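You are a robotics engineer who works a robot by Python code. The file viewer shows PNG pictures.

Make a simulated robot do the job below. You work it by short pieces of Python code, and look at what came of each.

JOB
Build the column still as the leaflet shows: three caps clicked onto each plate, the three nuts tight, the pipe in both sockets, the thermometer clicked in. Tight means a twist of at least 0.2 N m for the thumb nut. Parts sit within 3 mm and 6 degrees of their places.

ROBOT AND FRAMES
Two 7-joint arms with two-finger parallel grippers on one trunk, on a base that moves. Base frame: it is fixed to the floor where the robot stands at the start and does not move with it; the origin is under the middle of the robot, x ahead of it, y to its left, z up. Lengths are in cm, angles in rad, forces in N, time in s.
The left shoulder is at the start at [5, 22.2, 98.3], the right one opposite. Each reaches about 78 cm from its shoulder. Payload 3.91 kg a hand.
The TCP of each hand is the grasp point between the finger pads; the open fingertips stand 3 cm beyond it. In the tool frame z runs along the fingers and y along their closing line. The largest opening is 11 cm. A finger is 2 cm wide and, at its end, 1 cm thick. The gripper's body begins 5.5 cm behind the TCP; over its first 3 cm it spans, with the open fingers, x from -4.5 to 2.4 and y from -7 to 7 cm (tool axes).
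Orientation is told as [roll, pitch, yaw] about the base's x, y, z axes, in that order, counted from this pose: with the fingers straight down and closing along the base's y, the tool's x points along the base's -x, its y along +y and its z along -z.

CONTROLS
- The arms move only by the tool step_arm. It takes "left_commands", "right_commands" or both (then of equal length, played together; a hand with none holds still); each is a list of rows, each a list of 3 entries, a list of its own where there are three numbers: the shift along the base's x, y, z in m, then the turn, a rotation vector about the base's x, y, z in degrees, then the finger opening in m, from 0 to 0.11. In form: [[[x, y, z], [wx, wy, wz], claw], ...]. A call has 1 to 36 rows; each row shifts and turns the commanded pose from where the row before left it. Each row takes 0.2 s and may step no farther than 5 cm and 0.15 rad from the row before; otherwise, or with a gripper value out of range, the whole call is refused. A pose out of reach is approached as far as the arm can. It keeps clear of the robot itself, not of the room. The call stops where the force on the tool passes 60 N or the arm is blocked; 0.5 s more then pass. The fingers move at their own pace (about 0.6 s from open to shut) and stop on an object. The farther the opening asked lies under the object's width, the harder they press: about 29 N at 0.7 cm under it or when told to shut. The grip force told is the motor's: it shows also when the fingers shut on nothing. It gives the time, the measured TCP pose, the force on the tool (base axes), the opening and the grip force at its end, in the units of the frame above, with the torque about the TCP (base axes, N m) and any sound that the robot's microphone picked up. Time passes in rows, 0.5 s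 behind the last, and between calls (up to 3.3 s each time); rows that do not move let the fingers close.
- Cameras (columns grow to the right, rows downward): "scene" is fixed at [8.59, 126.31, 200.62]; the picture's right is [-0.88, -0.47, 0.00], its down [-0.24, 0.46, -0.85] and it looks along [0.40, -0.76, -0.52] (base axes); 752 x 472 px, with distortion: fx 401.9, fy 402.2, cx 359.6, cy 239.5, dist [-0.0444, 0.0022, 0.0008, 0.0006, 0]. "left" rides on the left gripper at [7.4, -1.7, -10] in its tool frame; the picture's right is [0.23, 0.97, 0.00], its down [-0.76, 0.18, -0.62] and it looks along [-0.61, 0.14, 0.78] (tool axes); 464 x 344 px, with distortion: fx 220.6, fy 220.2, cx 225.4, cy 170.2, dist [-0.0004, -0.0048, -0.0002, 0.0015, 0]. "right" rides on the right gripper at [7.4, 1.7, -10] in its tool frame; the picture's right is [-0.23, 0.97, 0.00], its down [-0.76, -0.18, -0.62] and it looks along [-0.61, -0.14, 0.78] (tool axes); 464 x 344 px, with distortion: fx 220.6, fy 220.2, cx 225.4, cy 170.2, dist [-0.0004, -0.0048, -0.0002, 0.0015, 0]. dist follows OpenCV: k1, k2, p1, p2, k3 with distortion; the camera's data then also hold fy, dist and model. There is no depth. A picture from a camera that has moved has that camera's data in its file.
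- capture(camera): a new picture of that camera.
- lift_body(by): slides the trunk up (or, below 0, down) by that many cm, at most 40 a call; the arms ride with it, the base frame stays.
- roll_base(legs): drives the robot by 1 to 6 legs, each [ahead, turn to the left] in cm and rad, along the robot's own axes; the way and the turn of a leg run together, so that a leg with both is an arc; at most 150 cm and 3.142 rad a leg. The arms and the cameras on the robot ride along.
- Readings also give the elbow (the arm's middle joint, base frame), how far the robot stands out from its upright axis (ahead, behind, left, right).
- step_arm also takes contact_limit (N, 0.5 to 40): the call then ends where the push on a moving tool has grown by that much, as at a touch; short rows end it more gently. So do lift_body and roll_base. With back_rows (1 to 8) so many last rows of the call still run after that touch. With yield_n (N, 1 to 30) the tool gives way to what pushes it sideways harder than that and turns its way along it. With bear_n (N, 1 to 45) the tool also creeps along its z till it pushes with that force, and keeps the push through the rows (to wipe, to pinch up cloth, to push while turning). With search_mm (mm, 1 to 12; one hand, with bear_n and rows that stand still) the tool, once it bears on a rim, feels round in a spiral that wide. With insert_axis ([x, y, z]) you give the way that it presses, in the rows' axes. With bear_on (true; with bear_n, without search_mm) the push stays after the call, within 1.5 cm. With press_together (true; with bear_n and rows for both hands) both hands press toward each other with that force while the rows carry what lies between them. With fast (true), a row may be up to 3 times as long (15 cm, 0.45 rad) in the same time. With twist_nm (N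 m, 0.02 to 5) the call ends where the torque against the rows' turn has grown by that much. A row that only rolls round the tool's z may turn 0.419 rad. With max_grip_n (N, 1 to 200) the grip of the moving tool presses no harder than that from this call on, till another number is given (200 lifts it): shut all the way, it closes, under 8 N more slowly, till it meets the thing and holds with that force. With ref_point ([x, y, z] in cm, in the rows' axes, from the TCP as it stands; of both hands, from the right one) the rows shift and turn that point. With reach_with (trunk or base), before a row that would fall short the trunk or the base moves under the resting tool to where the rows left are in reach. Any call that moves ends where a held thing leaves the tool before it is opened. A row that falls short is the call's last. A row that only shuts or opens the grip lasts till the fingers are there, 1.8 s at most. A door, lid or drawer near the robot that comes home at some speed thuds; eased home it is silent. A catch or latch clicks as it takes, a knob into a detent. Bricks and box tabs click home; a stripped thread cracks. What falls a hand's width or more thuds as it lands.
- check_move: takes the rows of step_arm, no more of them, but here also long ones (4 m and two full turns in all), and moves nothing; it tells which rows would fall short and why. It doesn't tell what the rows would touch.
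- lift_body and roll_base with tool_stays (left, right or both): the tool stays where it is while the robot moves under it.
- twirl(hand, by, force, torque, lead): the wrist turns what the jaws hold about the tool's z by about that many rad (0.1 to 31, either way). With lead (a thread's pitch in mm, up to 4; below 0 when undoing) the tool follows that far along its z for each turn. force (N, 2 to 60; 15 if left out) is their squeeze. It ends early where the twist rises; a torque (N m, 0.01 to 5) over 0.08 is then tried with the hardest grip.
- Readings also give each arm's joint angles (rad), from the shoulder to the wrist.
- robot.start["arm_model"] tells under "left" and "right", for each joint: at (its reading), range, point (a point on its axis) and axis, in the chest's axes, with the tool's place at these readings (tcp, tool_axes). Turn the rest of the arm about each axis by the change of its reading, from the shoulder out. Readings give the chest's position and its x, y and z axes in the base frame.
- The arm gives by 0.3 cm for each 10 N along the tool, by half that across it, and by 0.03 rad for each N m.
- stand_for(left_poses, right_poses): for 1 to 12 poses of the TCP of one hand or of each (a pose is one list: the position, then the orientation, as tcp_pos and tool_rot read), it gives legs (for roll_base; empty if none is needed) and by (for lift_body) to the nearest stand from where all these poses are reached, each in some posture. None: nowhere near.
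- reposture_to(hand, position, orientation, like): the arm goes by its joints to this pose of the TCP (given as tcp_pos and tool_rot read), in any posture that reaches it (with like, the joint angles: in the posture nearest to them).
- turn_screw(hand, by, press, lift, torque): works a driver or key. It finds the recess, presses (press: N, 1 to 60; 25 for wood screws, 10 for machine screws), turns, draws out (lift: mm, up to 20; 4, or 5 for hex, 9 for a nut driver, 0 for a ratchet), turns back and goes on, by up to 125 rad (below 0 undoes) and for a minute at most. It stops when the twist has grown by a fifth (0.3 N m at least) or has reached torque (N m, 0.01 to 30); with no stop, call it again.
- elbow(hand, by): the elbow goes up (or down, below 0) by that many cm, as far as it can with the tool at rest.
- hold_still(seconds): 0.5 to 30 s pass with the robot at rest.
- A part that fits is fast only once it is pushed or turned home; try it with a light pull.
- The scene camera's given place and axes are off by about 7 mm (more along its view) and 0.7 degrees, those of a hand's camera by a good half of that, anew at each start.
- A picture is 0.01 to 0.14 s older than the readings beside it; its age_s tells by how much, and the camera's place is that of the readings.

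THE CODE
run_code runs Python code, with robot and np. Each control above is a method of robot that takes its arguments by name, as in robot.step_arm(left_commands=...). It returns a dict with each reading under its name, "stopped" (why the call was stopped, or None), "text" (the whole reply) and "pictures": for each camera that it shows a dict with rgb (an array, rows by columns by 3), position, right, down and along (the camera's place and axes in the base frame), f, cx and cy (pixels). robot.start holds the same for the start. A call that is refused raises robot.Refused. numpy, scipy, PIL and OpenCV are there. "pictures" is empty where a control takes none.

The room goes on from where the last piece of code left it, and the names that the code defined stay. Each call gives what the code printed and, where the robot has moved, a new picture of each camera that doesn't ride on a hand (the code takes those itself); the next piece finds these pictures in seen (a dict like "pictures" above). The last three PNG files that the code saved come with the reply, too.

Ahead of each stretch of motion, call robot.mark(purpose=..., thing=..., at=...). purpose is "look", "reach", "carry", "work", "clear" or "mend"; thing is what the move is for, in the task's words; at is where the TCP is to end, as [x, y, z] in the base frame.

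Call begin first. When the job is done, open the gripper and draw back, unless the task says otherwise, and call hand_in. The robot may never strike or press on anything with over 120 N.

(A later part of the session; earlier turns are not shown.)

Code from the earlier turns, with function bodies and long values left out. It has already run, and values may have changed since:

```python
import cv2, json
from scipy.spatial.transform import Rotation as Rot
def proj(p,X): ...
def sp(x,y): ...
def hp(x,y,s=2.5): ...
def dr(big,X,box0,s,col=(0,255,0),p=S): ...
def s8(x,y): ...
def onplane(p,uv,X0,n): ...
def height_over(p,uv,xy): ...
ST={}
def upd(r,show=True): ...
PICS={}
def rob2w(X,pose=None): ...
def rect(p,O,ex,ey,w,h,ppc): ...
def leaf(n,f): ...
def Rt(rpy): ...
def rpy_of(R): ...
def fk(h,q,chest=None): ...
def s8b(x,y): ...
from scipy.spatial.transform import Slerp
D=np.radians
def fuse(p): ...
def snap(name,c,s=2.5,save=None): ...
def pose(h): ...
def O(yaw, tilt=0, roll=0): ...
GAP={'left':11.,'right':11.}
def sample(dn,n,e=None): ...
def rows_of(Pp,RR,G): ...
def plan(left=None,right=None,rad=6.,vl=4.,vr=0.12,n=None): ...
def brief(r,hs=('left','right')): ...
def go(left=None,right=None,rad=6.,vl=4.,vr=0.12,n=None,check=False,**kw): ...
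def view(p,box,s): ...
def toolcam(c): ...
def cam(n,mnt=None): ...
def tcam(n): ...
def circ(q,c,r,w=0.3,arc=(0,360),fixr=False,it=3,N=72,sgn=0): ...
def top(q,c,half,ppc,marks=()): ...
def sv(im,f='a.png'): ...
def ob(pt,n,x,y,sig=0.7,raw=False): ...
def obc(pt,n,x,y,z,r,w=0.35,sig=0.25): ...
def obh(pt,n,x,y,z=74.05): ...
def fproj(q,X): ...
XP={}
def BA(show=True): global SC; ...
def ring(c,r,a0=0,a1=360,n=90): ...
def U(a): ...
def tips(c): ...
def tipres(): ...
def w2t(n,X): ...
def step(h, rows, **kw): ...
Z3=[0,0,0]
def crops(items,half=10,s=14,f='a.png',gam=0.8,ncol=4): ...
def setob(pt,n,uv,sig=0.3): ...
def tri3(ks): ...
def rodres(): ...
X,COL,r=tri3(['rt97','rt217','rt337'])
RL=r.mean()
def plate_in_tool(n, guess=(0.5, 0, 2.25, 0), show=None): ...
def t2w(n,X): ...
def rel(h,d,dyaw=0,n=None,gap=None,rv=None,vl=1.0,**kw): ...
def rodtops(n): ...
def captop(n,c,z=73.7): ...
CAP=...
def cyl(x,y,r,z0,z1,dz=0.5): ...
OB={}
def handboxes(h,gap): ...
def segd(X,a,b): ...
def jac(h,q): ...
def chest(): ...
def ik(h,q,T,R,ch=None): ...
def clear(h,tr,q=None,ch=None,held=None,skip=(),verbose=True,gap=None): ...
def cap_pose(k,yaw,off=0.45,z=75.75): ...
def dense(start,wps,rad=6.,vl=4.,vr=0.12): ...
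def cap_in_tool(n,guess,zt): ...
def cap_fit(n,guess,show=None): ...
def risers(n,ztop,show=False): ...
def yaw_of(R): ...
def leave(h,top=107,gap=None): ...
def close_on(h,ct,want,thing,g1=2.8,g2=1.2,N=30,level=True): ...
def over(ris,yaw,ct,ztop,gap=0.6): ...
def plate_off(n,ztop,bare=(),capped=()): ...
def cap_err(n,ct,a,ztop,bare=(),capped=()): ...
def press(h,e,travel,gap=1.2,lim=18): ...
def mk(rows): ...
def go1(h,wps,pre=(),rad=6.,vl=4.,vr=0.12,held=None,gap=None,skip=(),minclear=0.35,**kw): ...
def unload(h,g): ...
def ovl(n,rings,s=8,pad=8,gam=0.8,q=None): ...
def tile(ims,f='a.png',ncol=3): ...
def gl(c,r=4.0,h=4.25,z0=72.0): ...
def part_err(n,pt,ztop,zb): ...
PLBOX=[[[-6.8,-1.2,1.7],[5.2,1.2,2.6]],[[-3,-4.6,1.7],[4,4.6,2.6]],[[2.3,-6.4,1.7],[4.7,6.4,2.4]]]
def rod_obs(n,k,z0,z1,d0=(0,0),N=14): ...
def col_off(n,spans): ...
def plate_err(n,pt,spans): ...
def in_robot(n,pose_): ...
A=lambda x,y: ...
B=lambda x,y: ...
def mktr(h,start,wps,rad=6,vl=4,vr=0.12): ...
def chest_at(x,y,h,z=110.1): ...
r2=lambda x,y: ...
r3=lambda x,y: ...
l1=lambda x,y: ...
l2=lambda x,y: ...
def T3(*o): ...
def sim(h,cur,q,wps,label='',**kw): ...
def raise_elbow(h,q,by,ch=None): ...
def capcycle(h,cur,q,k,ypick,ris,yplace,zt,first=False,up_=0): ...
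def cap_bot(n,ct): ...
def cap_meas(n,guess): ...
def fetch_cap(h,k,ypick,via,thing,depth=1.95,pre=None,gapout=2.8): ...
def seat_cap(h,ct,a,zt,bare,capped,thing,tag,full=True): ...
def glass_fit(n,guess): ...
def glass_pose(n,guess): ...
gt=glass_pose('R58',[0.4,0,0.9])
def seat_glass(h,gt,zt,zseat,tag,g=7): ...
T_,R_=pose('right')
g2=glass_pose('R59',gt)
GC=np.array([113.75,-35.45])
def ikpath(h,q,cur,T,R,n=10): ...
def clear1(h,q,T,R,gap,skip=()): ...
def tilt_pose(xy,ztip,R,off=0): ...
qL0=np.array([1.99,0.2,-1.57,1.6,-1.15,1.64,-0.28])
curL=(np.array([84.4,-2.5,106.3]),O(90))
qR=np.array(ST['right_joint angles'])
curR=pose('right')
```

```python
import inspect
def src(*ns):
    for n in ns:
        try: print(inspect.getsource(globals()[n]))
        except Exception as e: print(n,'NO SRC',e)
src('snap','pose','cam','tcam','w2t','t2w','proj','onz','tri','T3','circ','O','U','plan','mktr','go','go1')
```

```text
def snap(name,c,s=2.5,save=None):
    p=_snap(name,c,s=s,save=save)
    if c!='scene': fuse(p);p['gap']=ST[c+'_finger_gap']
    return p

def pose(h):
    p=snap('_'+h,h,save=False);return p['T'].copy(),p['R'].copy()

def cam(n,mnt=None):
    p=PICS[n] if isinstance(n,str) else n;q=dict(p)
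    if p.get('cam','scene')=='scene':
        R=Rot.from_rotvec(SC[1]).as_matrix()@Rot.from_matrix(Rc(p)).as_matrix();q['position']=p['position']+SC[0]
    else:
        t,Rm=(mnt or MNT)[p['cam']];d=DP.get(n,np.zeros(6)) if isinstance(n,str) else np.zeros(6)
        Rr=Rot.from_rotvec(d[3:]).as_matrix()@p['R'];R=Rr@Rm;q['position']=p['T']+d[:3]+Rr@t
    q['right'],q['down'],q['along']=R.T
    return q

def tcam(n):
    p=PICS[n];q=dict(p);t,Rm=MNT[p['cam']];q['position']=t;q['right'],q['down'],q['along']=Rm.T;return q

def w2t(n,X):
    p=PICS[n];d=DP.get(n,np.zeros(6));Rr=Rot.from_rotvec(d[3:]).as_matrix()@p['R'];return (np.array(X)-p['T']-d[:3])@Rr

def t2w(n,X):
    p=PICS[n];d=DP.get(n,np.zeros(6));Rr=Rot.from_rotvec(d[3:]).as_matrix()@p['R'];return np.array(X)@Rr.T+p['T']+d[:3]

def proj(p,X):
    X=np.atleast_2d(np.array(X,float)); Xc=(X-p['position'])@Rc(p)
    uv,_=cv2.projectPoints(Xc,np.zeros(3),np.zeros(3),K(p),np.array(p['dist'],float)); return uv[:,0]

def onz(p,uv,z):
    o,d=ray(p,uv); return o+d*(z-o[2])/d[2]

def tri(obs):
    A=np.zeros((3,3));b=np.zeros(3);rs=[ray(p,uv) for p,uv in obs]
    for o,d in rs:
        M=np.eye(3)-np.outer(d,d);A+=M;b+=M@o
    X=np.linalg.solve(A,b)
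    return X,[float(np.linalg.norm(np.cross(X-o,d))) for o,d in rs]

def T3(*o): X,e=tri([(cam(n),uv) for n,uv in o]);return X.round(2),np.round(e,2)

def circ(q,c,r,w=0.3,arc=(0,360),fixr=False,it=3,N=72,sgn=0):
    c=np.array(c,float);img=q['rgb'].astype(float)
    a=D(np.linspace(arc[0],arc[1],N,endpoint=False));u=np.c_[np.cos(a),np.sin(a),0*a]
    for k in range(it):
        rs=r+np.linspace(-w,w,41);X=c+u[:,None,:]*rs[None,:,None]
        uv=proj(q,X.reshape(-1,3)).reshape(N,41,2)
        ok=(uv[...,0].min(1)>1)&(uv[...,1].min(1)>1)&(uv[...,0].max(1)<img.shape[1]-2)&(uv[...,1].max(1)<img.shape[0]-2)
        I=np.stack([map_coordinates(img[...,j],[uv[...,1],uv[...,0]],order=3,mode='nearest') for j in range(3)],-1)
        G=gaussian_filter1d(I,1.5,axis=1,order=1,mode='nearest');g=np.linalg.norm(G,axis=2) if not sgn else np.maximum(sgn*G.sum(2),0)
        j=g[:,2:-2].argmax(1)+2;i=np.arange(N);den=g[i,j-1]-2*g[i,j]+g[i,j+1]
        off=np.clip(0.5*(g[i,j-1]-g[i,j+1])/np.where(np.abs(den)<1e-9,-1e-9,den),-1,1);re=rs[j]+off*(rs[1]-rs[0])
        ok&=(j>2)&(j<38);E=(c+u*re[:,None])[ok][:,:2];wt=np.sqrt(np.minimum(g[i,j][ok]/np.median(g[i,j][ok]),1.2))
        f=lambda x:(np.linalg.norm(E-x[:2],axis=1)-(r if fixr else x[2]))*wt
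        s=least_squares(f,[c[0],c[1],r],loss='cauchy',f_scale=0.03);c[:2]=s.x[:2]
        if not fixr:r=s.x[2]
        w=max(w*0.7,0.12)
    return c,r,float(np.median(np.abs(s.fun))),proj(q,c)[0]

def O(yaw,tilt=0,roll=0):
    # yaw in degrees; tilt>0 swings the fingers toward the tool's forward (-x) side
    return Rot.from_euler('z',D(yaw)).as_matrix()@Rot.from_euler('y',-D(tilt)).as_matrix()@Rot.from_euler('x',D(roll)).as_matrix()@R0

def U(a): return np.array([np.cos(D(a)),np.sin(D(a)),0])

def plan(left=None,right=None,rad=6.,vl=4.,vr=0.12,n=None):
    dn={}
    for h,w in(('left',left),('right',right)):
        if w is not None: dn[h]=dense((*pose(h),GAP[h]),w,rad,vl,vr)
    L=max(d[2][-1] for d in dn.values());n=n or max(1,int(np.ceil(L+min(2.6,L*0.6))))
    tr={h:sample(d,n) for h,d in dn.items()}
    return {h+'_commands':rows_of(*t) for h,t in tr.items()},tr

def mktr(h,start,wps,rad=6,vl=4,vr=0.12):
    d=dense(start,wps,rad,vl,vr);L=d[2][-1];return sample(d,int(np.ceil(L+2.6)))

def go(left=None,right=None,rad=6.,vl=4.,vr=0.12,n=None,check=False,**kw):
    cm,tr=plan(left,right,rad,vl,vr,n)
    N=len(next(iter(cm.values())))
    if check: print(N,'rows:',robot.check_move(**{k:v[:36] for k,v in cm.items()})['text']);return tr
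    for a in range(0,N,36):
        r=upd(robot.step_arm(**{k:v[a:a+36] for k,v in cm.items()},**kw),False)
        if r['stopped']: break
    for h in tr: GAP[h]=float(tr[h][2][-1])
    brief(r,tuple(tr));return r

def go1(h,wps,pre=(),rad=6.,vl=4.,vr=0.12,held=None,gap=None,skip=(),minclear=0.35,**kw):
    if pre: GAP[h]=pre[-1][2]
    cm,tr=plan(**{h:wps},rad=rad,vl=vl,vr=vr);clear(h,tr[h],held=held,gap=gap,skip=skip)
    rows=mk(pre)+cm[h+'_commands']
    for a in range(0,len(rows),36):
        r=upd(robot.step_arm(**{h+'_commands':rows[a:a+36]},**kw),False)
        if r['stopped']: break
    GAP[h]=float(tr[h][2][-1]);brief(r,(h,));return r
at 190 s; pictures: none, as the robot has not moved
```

```python
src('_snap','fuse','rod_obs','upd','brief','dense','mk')
snap('S5','scene');snap('L47','left');snap('R60','right')
print(pose('left'),pose('right'))
```

```text
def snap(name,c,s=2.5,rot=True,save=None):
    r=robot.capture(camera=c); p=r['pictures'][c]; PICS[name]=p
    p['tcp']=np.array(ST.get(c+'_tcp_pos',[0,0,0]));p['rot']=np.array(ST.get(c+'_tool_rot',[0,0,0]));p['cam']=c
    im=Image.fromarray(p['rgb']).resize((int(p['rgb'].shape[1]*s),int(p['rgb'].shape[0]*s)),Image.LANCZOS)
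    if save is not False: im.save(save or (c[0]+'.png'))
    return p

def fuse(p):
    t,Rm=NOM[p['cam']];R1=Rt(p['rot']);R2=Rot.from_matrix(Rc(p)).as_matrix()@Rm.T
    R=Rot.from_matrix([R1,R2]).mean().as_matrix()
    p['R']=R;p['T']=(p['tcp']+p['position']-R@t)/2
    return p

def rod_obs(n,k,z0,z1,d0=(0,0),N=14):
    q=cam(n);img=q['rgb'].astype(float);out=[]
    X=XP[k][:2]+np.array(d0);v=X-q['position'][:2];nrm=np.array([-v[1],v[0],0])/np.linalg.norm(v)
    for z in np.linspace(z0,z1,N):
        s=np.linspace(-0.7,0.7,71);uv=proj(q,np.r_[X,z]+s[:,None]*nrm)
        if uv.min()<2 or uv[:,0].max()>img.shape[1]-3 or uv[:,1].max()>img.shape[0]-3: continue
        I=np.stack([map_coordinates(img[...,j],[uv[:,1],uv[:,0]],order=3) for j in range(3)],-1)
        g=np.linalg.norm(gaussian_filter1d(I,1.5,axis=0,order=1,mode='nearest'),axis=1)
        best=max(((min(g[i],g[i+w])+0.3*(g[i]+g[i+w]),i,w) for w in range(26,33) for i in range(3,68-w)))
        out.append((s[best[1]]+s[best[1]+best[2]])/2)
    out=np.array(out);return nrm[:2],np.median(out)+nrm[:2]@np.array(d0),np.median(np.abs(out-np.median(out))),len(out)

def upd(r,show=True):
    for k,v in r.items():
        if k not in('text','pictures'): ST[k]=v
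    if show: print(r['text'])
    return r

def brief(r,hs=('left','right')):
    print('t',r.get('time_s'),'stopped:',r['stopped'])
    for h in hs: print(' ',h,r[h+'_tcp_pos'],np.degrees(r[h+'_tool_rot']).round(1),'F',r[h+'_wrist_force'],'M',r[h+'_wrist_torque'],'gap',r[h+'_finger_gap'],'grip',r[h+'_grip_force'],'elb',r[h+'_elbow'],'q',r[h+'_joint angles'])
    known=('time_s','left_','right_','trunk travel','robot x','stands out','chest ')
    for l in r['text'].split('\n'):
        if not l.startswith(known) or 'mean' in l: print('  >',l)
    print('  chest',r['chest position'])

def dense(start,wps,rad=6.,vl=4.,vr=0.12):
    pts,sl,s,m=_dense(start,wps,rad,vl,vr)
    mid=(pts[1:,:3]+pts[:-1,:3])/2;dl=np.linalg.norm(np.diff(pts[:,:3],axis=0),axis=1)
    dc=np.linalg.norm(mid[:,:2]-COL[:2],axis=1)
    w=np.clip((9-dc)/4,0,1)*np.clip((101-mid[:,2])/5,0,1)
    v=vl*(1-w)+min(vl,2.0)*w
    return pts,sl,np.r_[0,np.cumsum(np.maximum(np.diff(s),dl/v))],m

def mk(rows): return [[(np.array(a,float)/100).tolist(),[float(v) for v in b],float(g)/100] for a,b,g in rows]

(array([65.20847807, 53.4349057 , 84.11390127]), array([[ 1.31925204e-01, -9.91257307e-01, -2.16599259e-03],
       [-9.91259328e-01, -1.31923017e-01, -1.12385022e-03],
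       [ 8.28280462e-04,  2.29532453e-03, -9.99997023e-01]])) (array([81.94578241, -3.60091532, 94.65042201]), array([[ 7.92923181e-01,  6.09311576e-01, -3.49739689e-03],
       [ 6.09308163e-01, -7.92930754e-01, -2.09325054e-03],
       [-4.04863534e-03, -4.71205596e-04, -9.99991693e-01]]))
at 190 s; pictures: s.png, l.png, r.png
```

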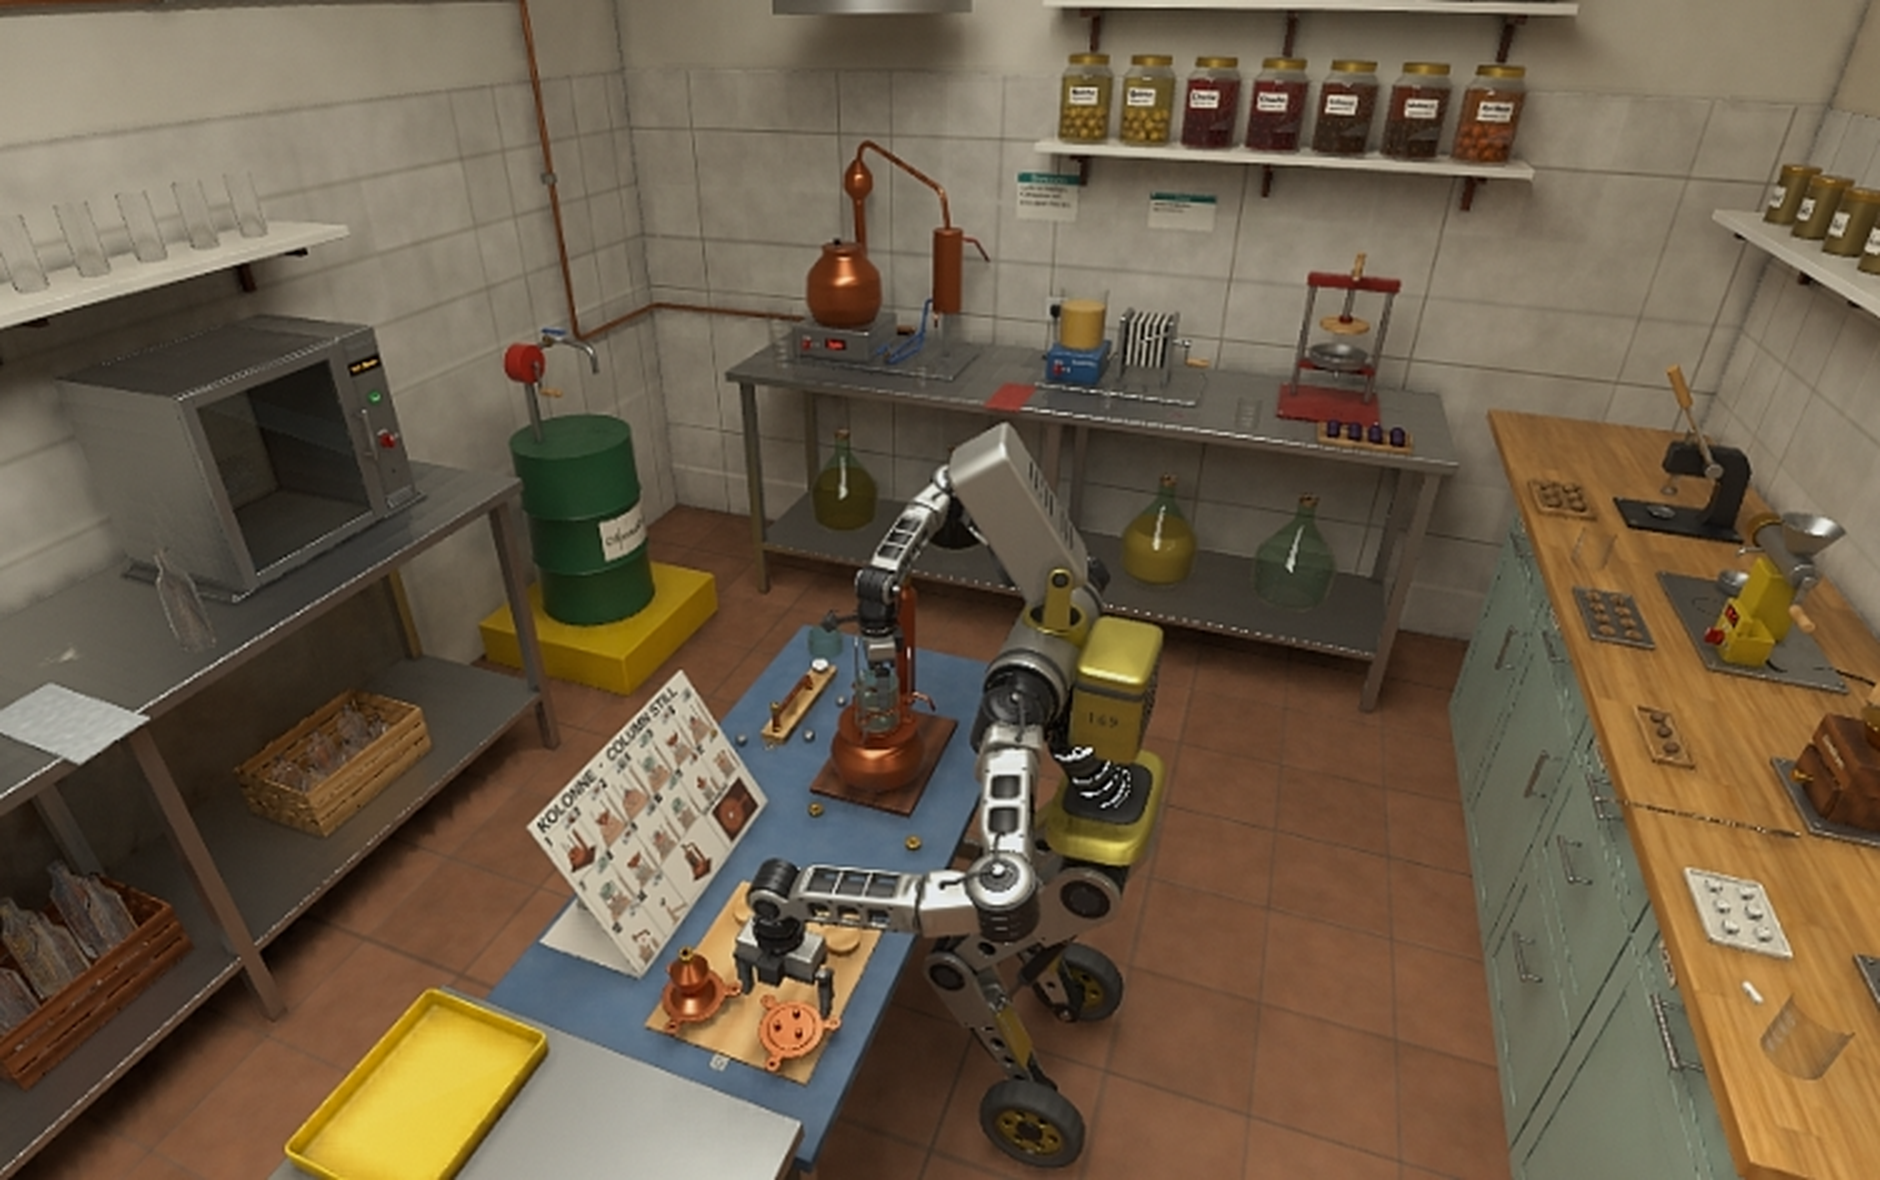

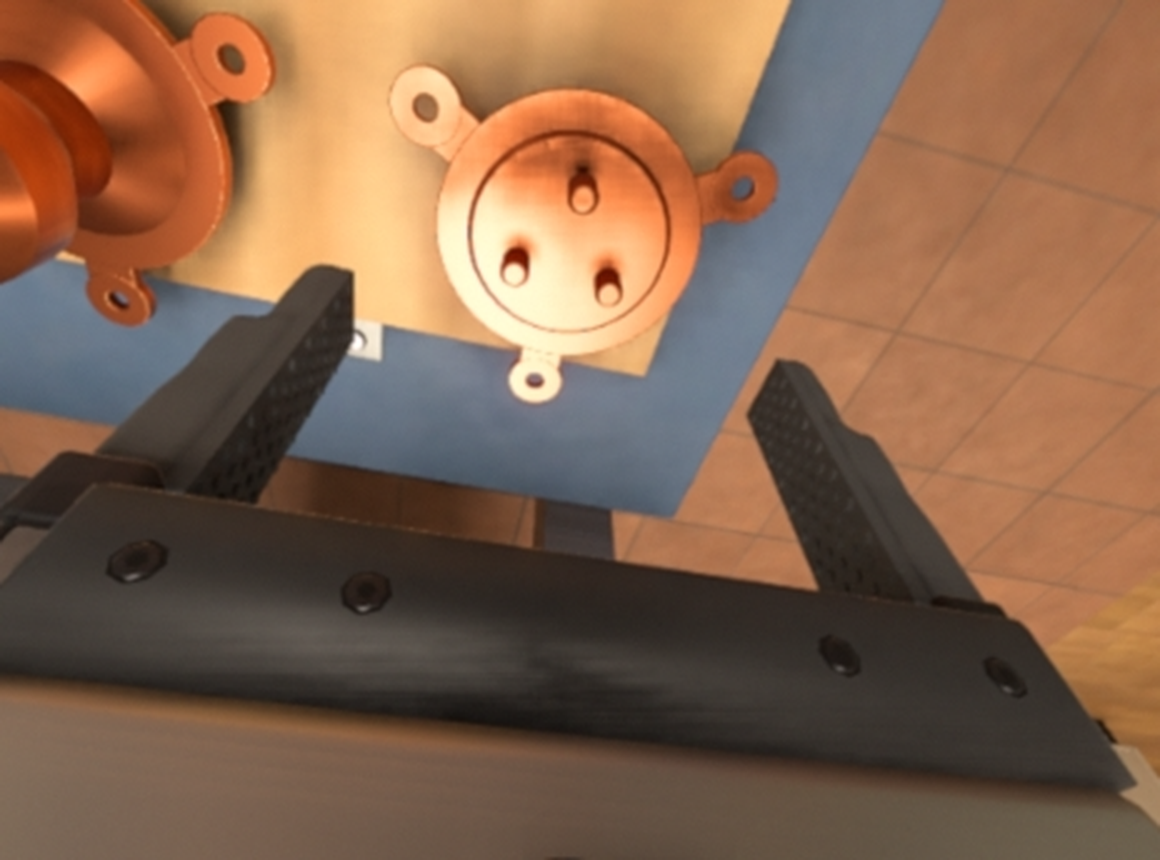

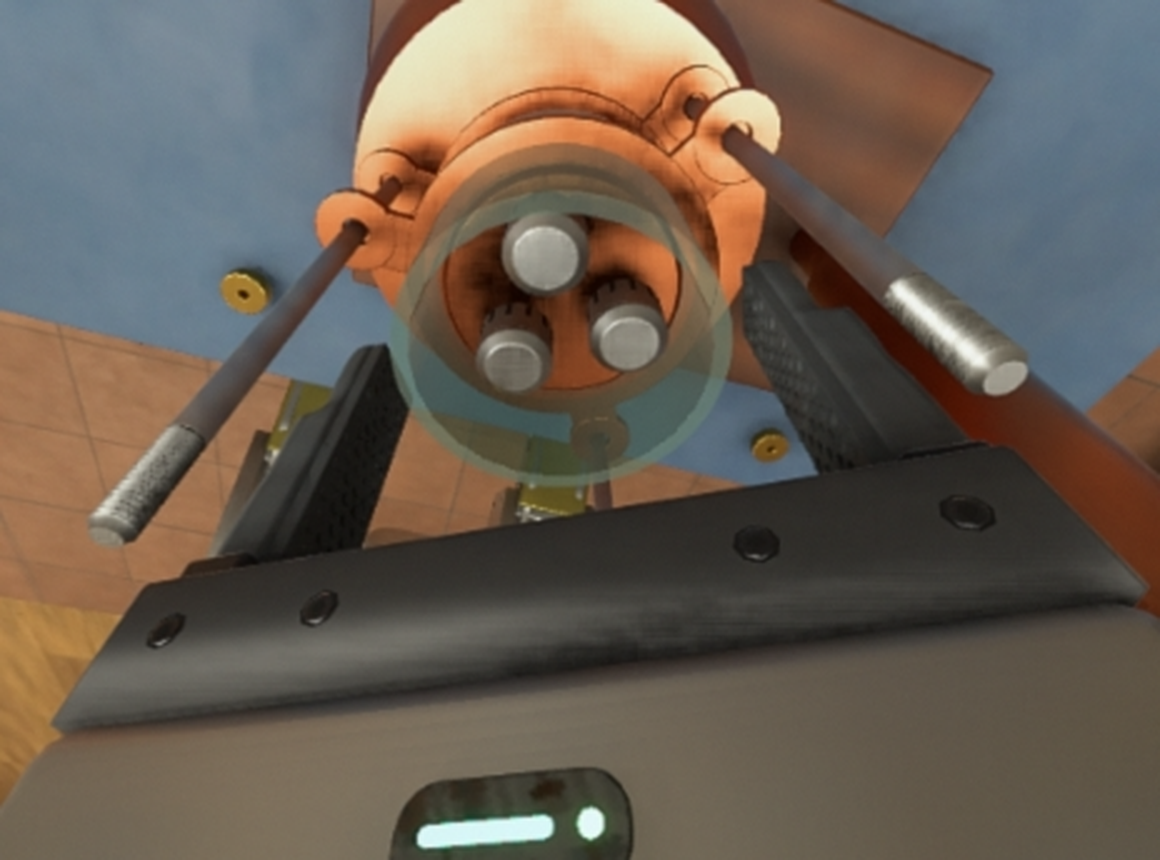

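```python
xB,hB=plate_in_tool('L47',guess=(0.45,0,84.11-74.5,0))
print('plate world',t2w('L47',xB[:3]).round(2))
cur=(*pose('right'),GAP['right']);q=np.array(ST['right_joint angles'])
for yp in(-142.5,-160):
    tg=cap_pose(6,yp,z=73.75+2.05)
    L=leave('right',top=108,gap=6)+[(np.array([94,-7.5,108]),O(-142.5),4.5),(np.array([98.5,-19,104]),O(yp),4),(tg+[0,0,8],O(yp),4),(tg,O(yp),4)]
    c2,q2=sim('right',cur,q,L,f'cap6 {yp}',skip=('stack','cap6','table'))
```

```text
plate in tool [ 0.535 -0.093  9.515  0.437] res px [ 0.14  0.03 -0.03 -0.08 -0.07  0.07] r [np.float64(0.37), np.float64(0.39), np.float64(0.37)]
plate world [65.35 52.91 74.6 ]
cap6 -142.5 20 right clear {'rt97': (0.6, 0), 'rt337': (0.6, 0), 'rt217': (0.9, 0), 'rack': (2.7, 19), 'thermo': (4.0, 19), 'cond/arm': (4.1, 0), 'pipe': (4.1, 19), 'cond': (5.9, 0)} ikerr 0.0001 q [ 1.48  0.51 -1.95  1.26 -1.52  1.14  0.2 ] elbow [ 81.5 -37.2 106.7]
cap6 -160 20 right clear {'rt97': (0.6, 0), 'rt337': (0.6, 0), 'rt217': (0.9, 0), 'rack': (3.4, 19), 'cond/arm': (4.1, 0), 'thermo': (4.4, 19), 'pipe': (5.0, 19), 'cond': (5.9, 0)} ikerr 0.0001 q [ 1.5   0.51 -1.98  1.26 -1.49  1.12  0.5 ] elbow [ 81.6 -37.1 107.1]
at 190 s; pictures: none, as the robot has not moved
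```

```python
yp=-142.5;tg=cap_pose(6,yp,z=73.75+2.05)
L=leave('right',top=108,gap=6)+[(np.array([94,-7.5,108]),O(-142.5),4.5),(np.array([98.5,-19,104]),O(yp),4),(tg+[0,0,8],O(yp),4),(tg,O(yp),4)]
robot.mark(purpose='reach',thing='cap',at=tg.tolist())
r=go1('right',L,skip=('stack','cap6','table'))
p=snap('Rc6a','right');ct6=cap_meas('Rc6a',np.array([-0.45,0,p['T'][2]-73.75]));print(ct6)
```

```text
right clear {'rt97': (0.6, 0), 'rt337': (0.6, 0), 'rt217': (0.9, 0), 'rack': (2.7, 19), 'thermo': (4.0, 19), 'cond/arm': (4.1, 0), 'pipe': (4.1, 19), 'cond': (5.9, 0)} ikerr 0.0001 q [ 1.48  0.51 -1.95  1.26 -1.52  1.14  0.2 ] elbow [ 81.5 -37.2 106.7]
t 194.4 stopped: None
  right [99.98, -18.92, 75.76] [  -0.2    0.  -142.4] F [-0.8, 0.1, -0.2] M [0.0, 0.02, 0.01] gap 4.02 grip 0.0 elb [81.74, -37.29, 106.99] q [1.494, 0.518, -1.977, 1.276, -1.499, 1.124, 0.199]
  > right joints allow a turn about the tool's z of: [2.793, -3.142]
  > stops so far: 1
  chest [46.37, -5.46, 109.88]
 cap top [-0.33  -0.038  2.006] 0.802 0.009 bot [-0.33  -0.02   3.836] 0.011
[-0.33023152 -0.03125831  2.0062481 ]
at 194 s; pictures: scene, r.png
```

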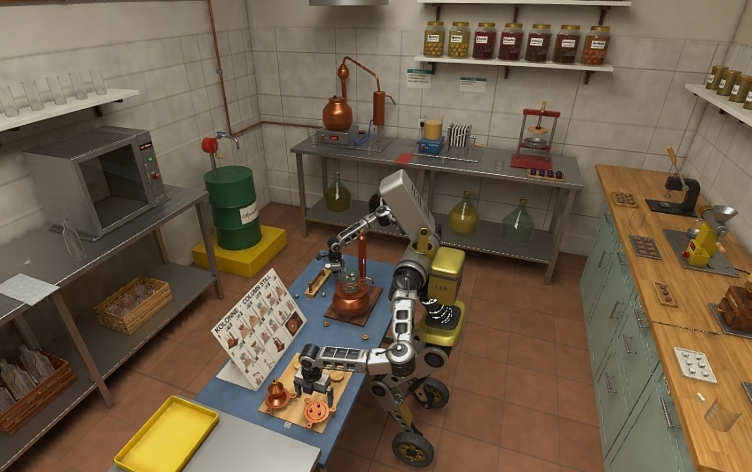

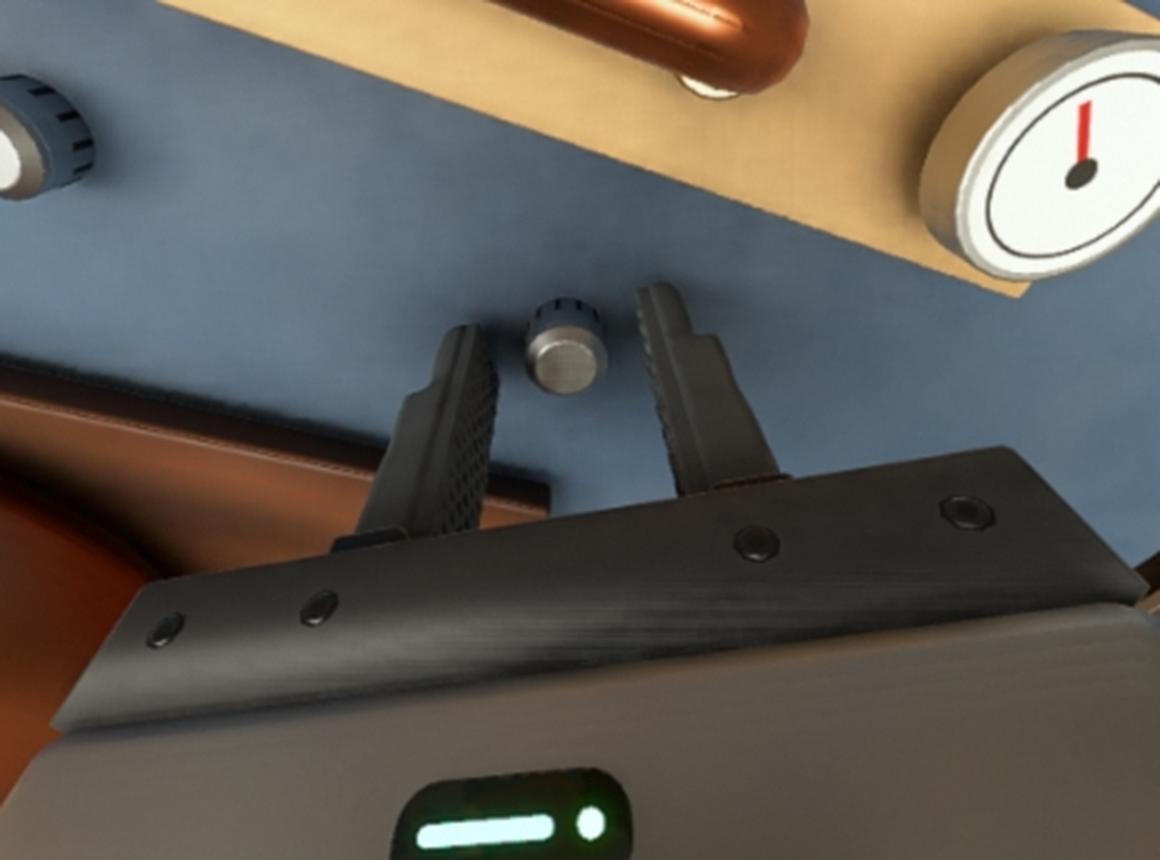

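```python
close_on('right',ct6,[-0.42,0,1.95],'cap',level=False)
p=snap('Rc6b','right',save=False);ct6=cap_meas('Rc6b',np.array([-0.42,0,p['T'][2]-73.75]));print(ct6)
pw=t2w('L47',xB[:3]);tg=np.r_[pw[:2]+0.45*U(97.5)[:2],76.45]
robot.mark(purpose='reach',thing='third plate',at=tg.tolist())
r=go(left=[(tg,O(97.5-0.0),11)],vl=2.5)
p=snap('L48','left');xB,hB=plate_in_tool('L48',guess=(0.45,0,p['T'][2]-74.55,0));print(t2w('L48',xB[:3]))
```

```text
t 195.2 stopped: None
  right [100.2, -18.92, 75.75] [  -0.2    0.  -142.4] F [0.3, -0.1, -0.2] M [0.0, 0.0, -0.02] gap 2.11 grip 26.2 elb [81.63, -37.15, 107.07] q [1.494, 0.515, -1.976, 1.269, -1.499, 1.126, 0.197]
  > left_mean force: [0.39, 0.57, 0.11]
  > right_mean force: [0.26, -0.34, -0.26]
  > right joints allow a turn about the tool's z of: [2.793, -3.142]
  > stops so far: 1
  chest [46.38, -5.45, 109.88]
 cap top [-0.479 -0.036  2.019] 0.809 0.006 bot [-0.484 -0.021  3.849] 0.009
[-0.48049847 -0.03159101  2.01911661]
t 196.6 stopped: None
  left [65.12, 53.28, 76.2] [ 0.1  0.1 97.6] F [-0.5, 0.0, 0.4] M [0.01, 0.02, -0.01] gap 10.74 grip 0.1 elb [40.56, 45.49, 107.43] q [1.712, 1.833, -2.152, 1.681, -1.662, 1.138, -1.662]
  > left joints allow a turn about the tool's z of: [1.222, -4.712]
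  > stops so far: 1
  chest [46.4, -5.43, 109.57]
plate in tool [ 0.472 -0.014  1.747  0.468] res px [ 0.17 -0.12 -0.09 -0.05 -0.02  0.13] r [np.float64(0.36), np.float64(0.39), np.float64(0.36)]
[65.20925429 52.89018667 74.4804145 ]
at 197 s; pictures: scene, l.png
```

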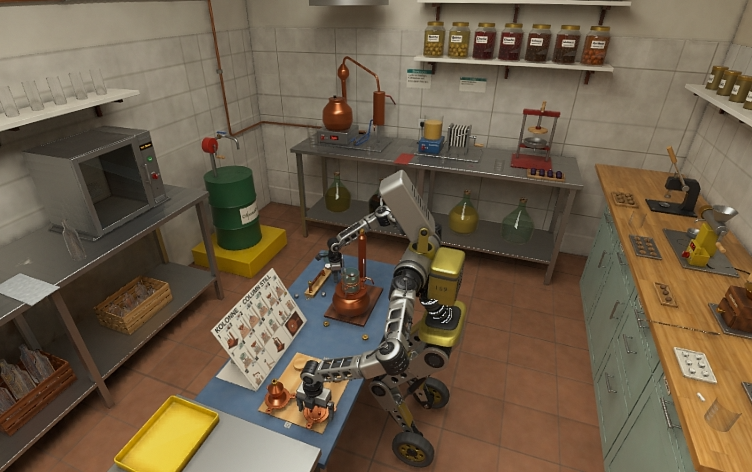

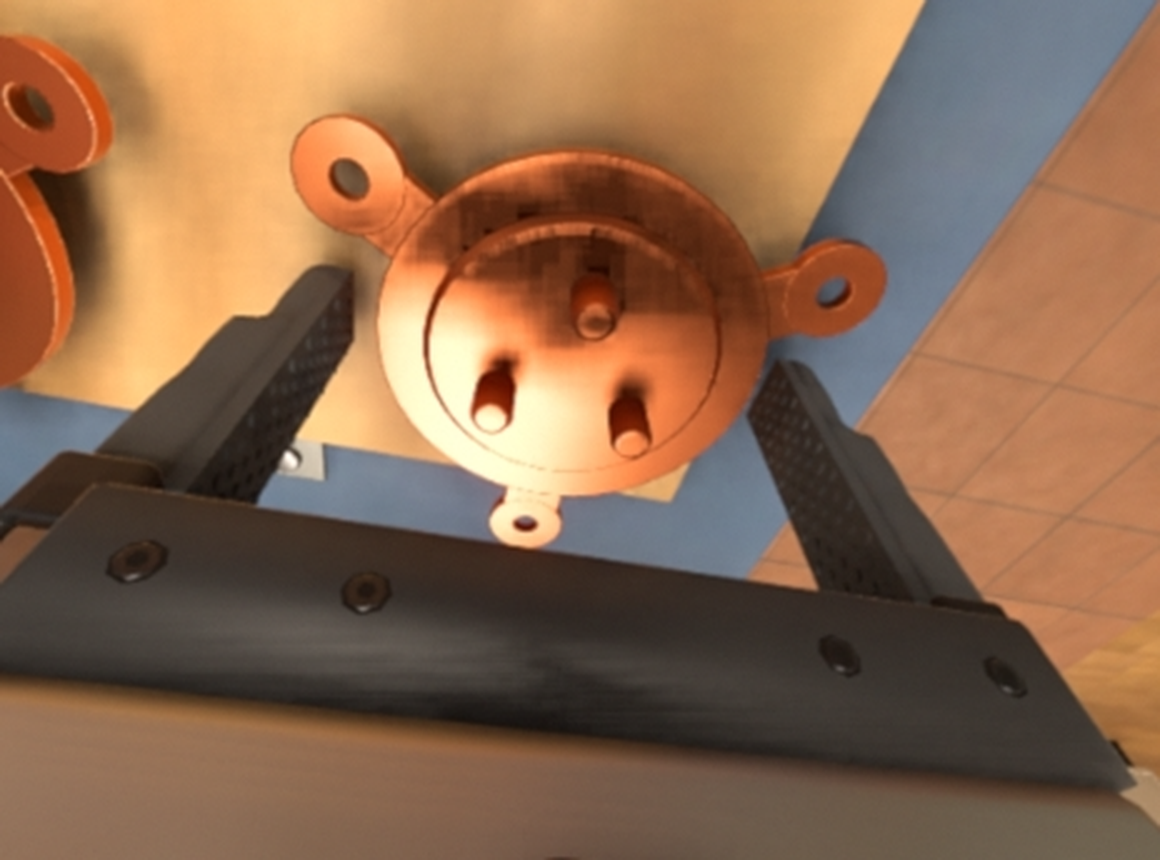

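```python
close_on('left',xB[:3],[0.45,0,1.8],'third plate',g1=10.4,g2=8.3,N=30,level=False)
p=snap('L49','left');xB,hB=plate_in_tool('L49',guess=(0.45,0,1.8,0.4))
T_,R_=pose('left')
# yaw so that lugs line up with rods
def lug_az(n,x):
    h=t2w(n,np.array([[x[0]+RL*np.cos(D(180+x[3])),x[1]+RL*np.sin(D(180+x[3])),x[2]],x[:3]]));v=h[0]-h[1];return np.degrees(np.arctan2(v[1],v[0]))
print('lug az',lug_az('L49',xB),'yaw',yaw_of(R_))
print([round(np.degrees(np.arctan2(*(XP[k][:2]-COL[:2])[::-1])),2) for k in('rt97','rt217','rt337')])
yw=yaw_of(R_)+97.5-lug_az('L49',xB);tg=np.r_[COL[:2],0]-O(yw)@np.r_[xB[:2],0];tg[2]=100.23+xB[2]+0.35+3
W=[(T_+[0,0,7],O(yw),8.3),(np.array([68,35,101]),O(yw),8.3),(np.array([76,10,107.5]),O(yw),8.3),(np.r_[tg[:2],107.5],O(yw),8.3),(tg,O(yw),8.3)]
sim('left',(T_,R_,9.2),np.array(ST['left_joint angles']),W,held=PLBOX,gap=9.2,skip=('table',));print(tg,yw)
```

```text
t 197.8 stopped: None
  left [65.22, 53.13, 76.36] [ 0.1  0.1 97.6] F [-1.4, 0.5, -0.9] M [-0.03, -0.03, 0.0] gap 9.16 grip 23.6 elb [39.97, 45.9, 107.64] q [1.712, 1.833, -2.149, 1.682, -1.662, 1.14, -1.662]
  > left_mean force: [-0.57, -0.03, -0.14]
  > right_mean force: [0.36, 0.0, -0.37]
  > left joints allow a turn about the tool's z of: [1.222, -4.712]
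  > stops so far: 1
  chest [46.4, -5.44, 109.57]
plate in tool [ 0.467 -0.032  1.829  0.458] res px [ 0.19 -0.09 -0.09 -0.06 -0.03  0.14] r [np.float64(0.37), np.float64(0.39), np.float64(0.36)]
lug az 97.11959214083853 yaw 97.57729413505136
[np.float64(97.51), np.float64(-142.52), np.float64(-22.51)]
 22 left clear {'rt97': (2.3, 21), 'rt217': (2.3, 21), 'rt337': (2.3, 21)} ikerr 0.0002 q [ 1.99  0.23 -1.53  1.71 -1.15  1.64 -0.04] elbow [ 75.3  24.8 121.5]
[ 82.16698073  -3.06170685 105.40863095] 97.95770199421284
at 198 s; pictures: scene, l.png
```

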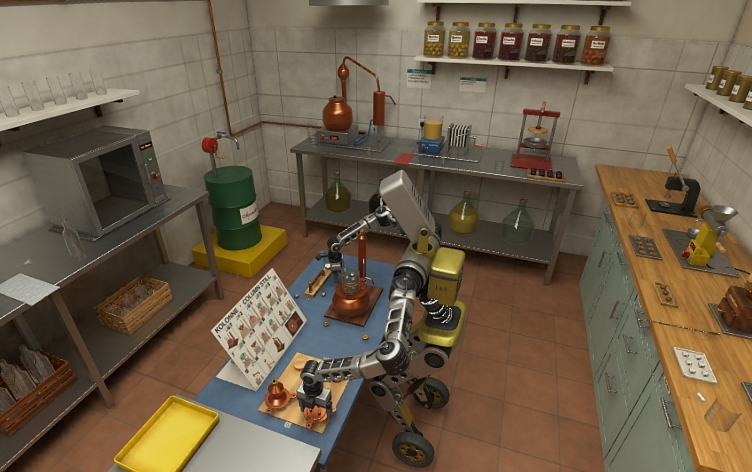

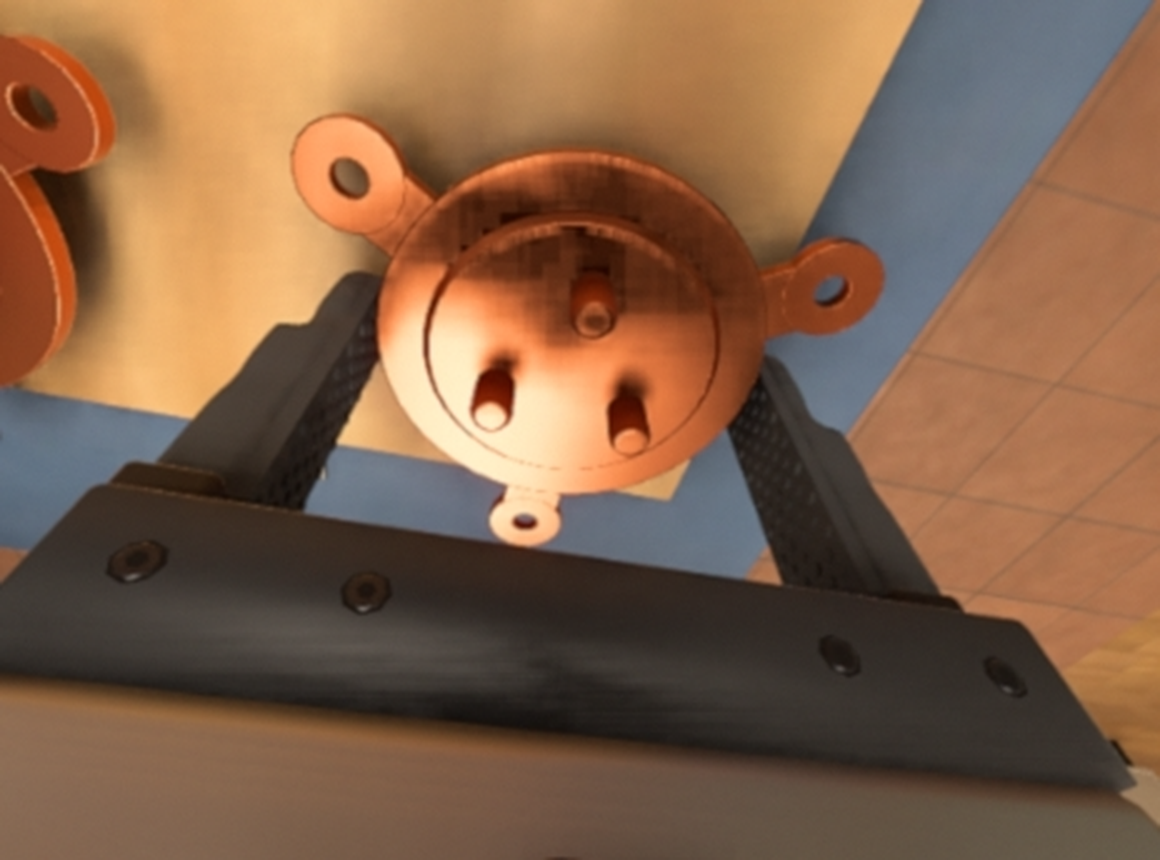

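```python
robot.mark(purpose='carry',thing='third plate',at=[float(tg[0]),float(tg[1]),95.75])
r=go1('left',W,held=PLBOX,gap=9.2,skip=('table',))
p=snap('L50','left');xB,hB=plate_in_tool('L50',guess=xB);print('lug az',lug_az('L50',xB))
q=cam('L50')
im=view(q,(0,0,464,344),2.5).copy()
for k in('rt97','rt217','rt337'):
    dr(im,np.array([np.r_[XP[k][:2],z] for z in np.linspace(89.5,100.23,20)]),(0,0),2.5,p=q)
    for z in(90,92,94,96,98,100): u=(proj(q,np.r_[XP[k][:2],z])[0]+0.5)*2.5;cv2.putText(im,str(z),(int(u[0])+6,int(u[1])),0,0.35,(255,255,0),1)
sv(im,'a.png')
```

```text
left clear {'rt97': (2.3, 21), 'rt217': (2.3, 21), 'rt337': (2.3, 21)} ikerr 0.0002 q [ 1.99  0.23 -1.53  1.71 -1.15  1.64 -0.04] elbow [ 75.3  24.8 121.5]
t 202.7 stopped: None
  left [82.15, -3.27, 105.44] [-0.1 -0.2 97.9] F [0.1, 0.3, -3.7] M [0.01, 0.02, 0.0] gap 9.16 grip 23.1 elb [75.47, 24.82, 121.97] q [1.967, 0.229, -1.534, 1.717, -1.173, 1.637, -0.028]
  > left joints allow a turn about the tool's z of: [2.967, -3.665]
  > stops so far: 1
  chest [46.43, -5.4, 110.35]
plate in tool [ 0.47  -0.036  1.838  0.513] res px [ 0.2  -0.22 -0.14 -0.03  0.02  0.19] r [np.float64(0.36), np.float64(0.39), np.float64(0.37)]
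lug az 97.31501967541237
at 203 s; pictures: scene, l.png, a.png
```

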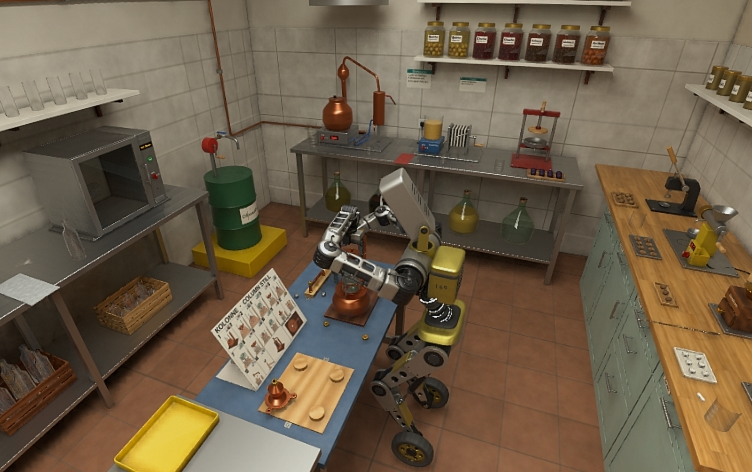

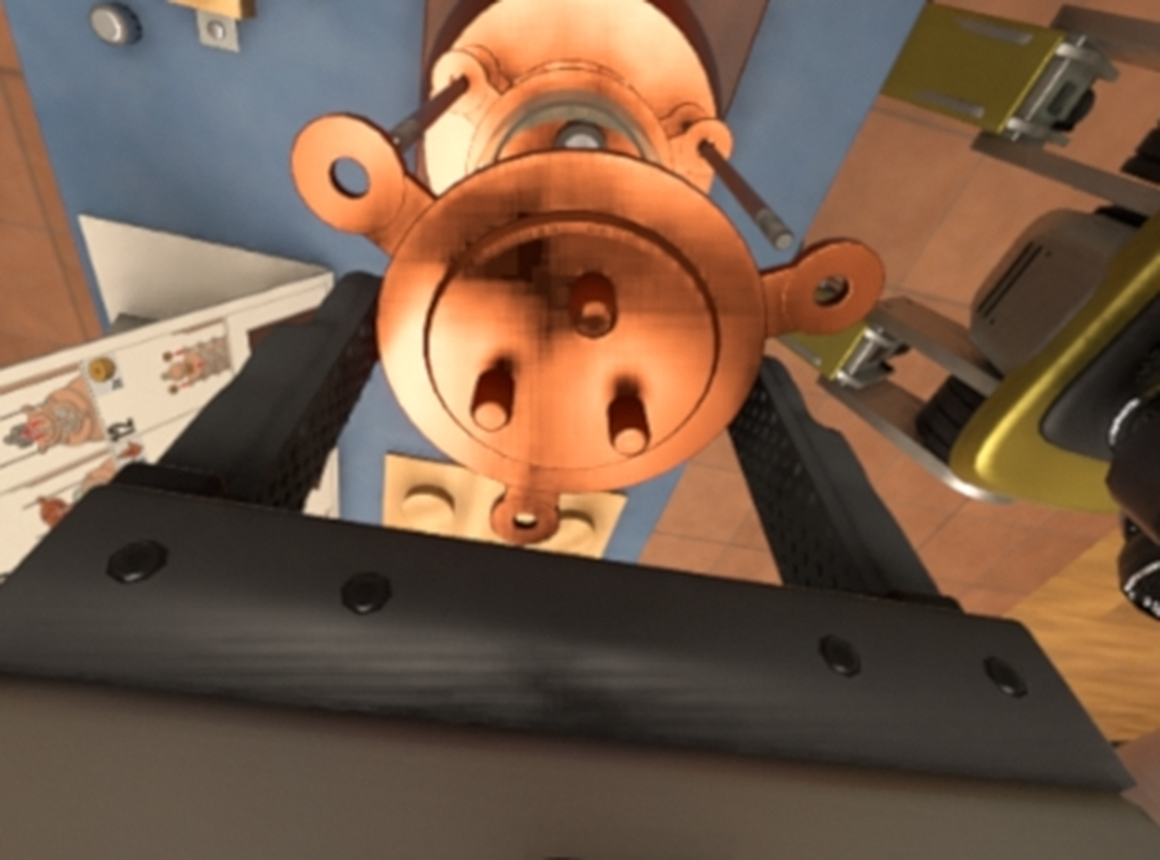

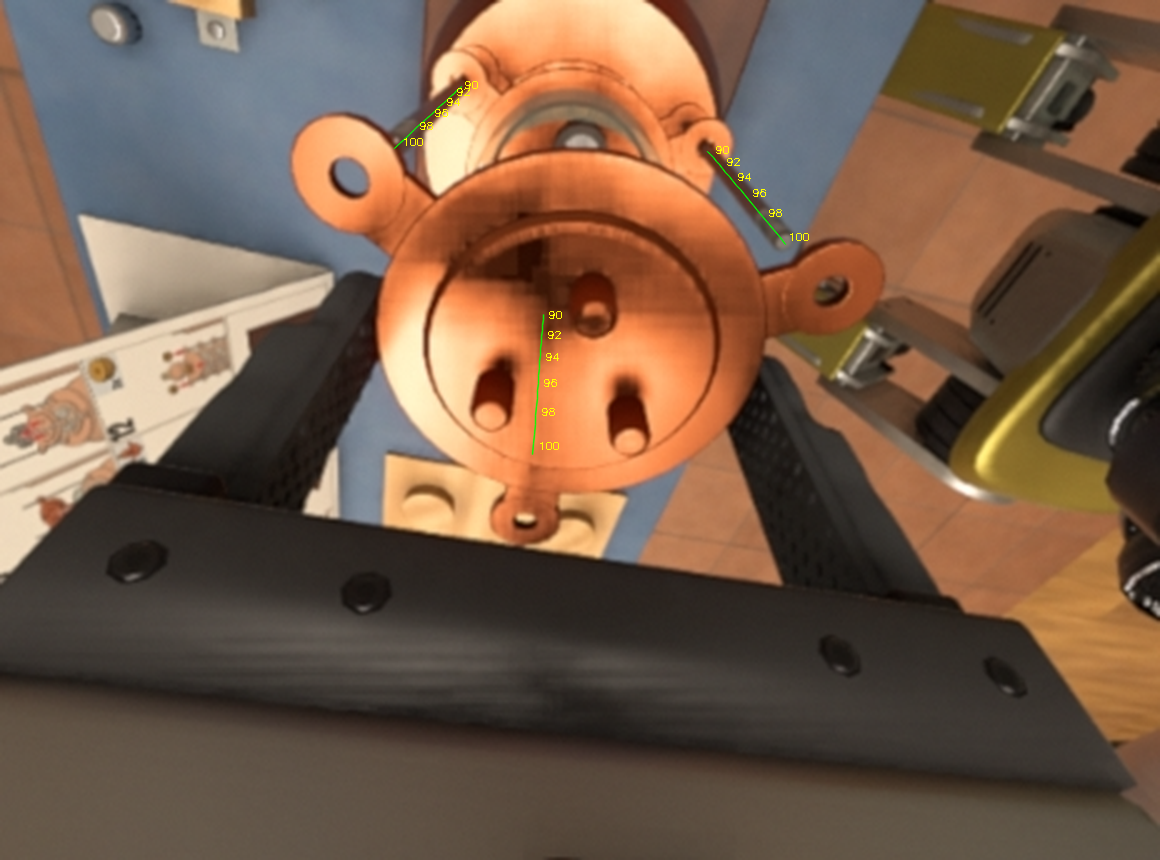

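```python
e,zt=plate_err('L50',xB,{'rt217':(92,99.5),'rt337':(92,99.3)})
dy=97.5-lug_az('L50',xB)
if np.linalg.norm(e)<0.5:
    rel('left',[e[0],e[1],-(zt-0.35-100.23-0.45)],dyaw=dy*0.7,vl=0.8)
    p=snap('L51','left');xB2,_=plate_in_tool('L51',guess=xB);print('lug az',lug_az('L51',xB))
    e,zt=plate_err('L51',xB,{'rt217':(91.5,97.5),'rt337':(91.5,97)})
```

```text
rods [(np.float64(0.02), np.float64(0.0), 14), (np.float64(-0.04), np.float64(0.01), 14)] shift [ 0.026 -0.032]
 plate err [-0.051  0.088] top z 103.53
t 203.9 stopped: None
  left [82.04, -2.94, 102.85] [-0.2 -0.2 97.9] F [-0.5, -0.4, -3.6] M [0.01, 0.0, 0.01] gap 9.16 grip 23.3 elb [76.1, 25.17, 120.55] q [1.929, 0.239, -1.564, 1.761, -1.216, 1.595, -0.009]
  > left joints allow a turn about the tool's z of: [2.967, -3.665]
  > stops so far: 1
  chest [46.43, -5.38, 110.35]
plate in tool [ 0.471 -0.035  1.839  0.498] res px [ 0.18 -0.24 -0.14 -0.01  0.03  0.19] r [np.float64(0.36), np.float64(0.39), np.float64(0.37)]
lug az 97.36384462137839
 rods [(np.float64(-0.05), np.float64(0.0), 14), (np.float64(0.02), np.float64(0.01), 14)] shift [0.011 0.049]
 plate err [ 0.08  -0.043] top z 101.05
at 204 s; pictures: scene, l.png
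```

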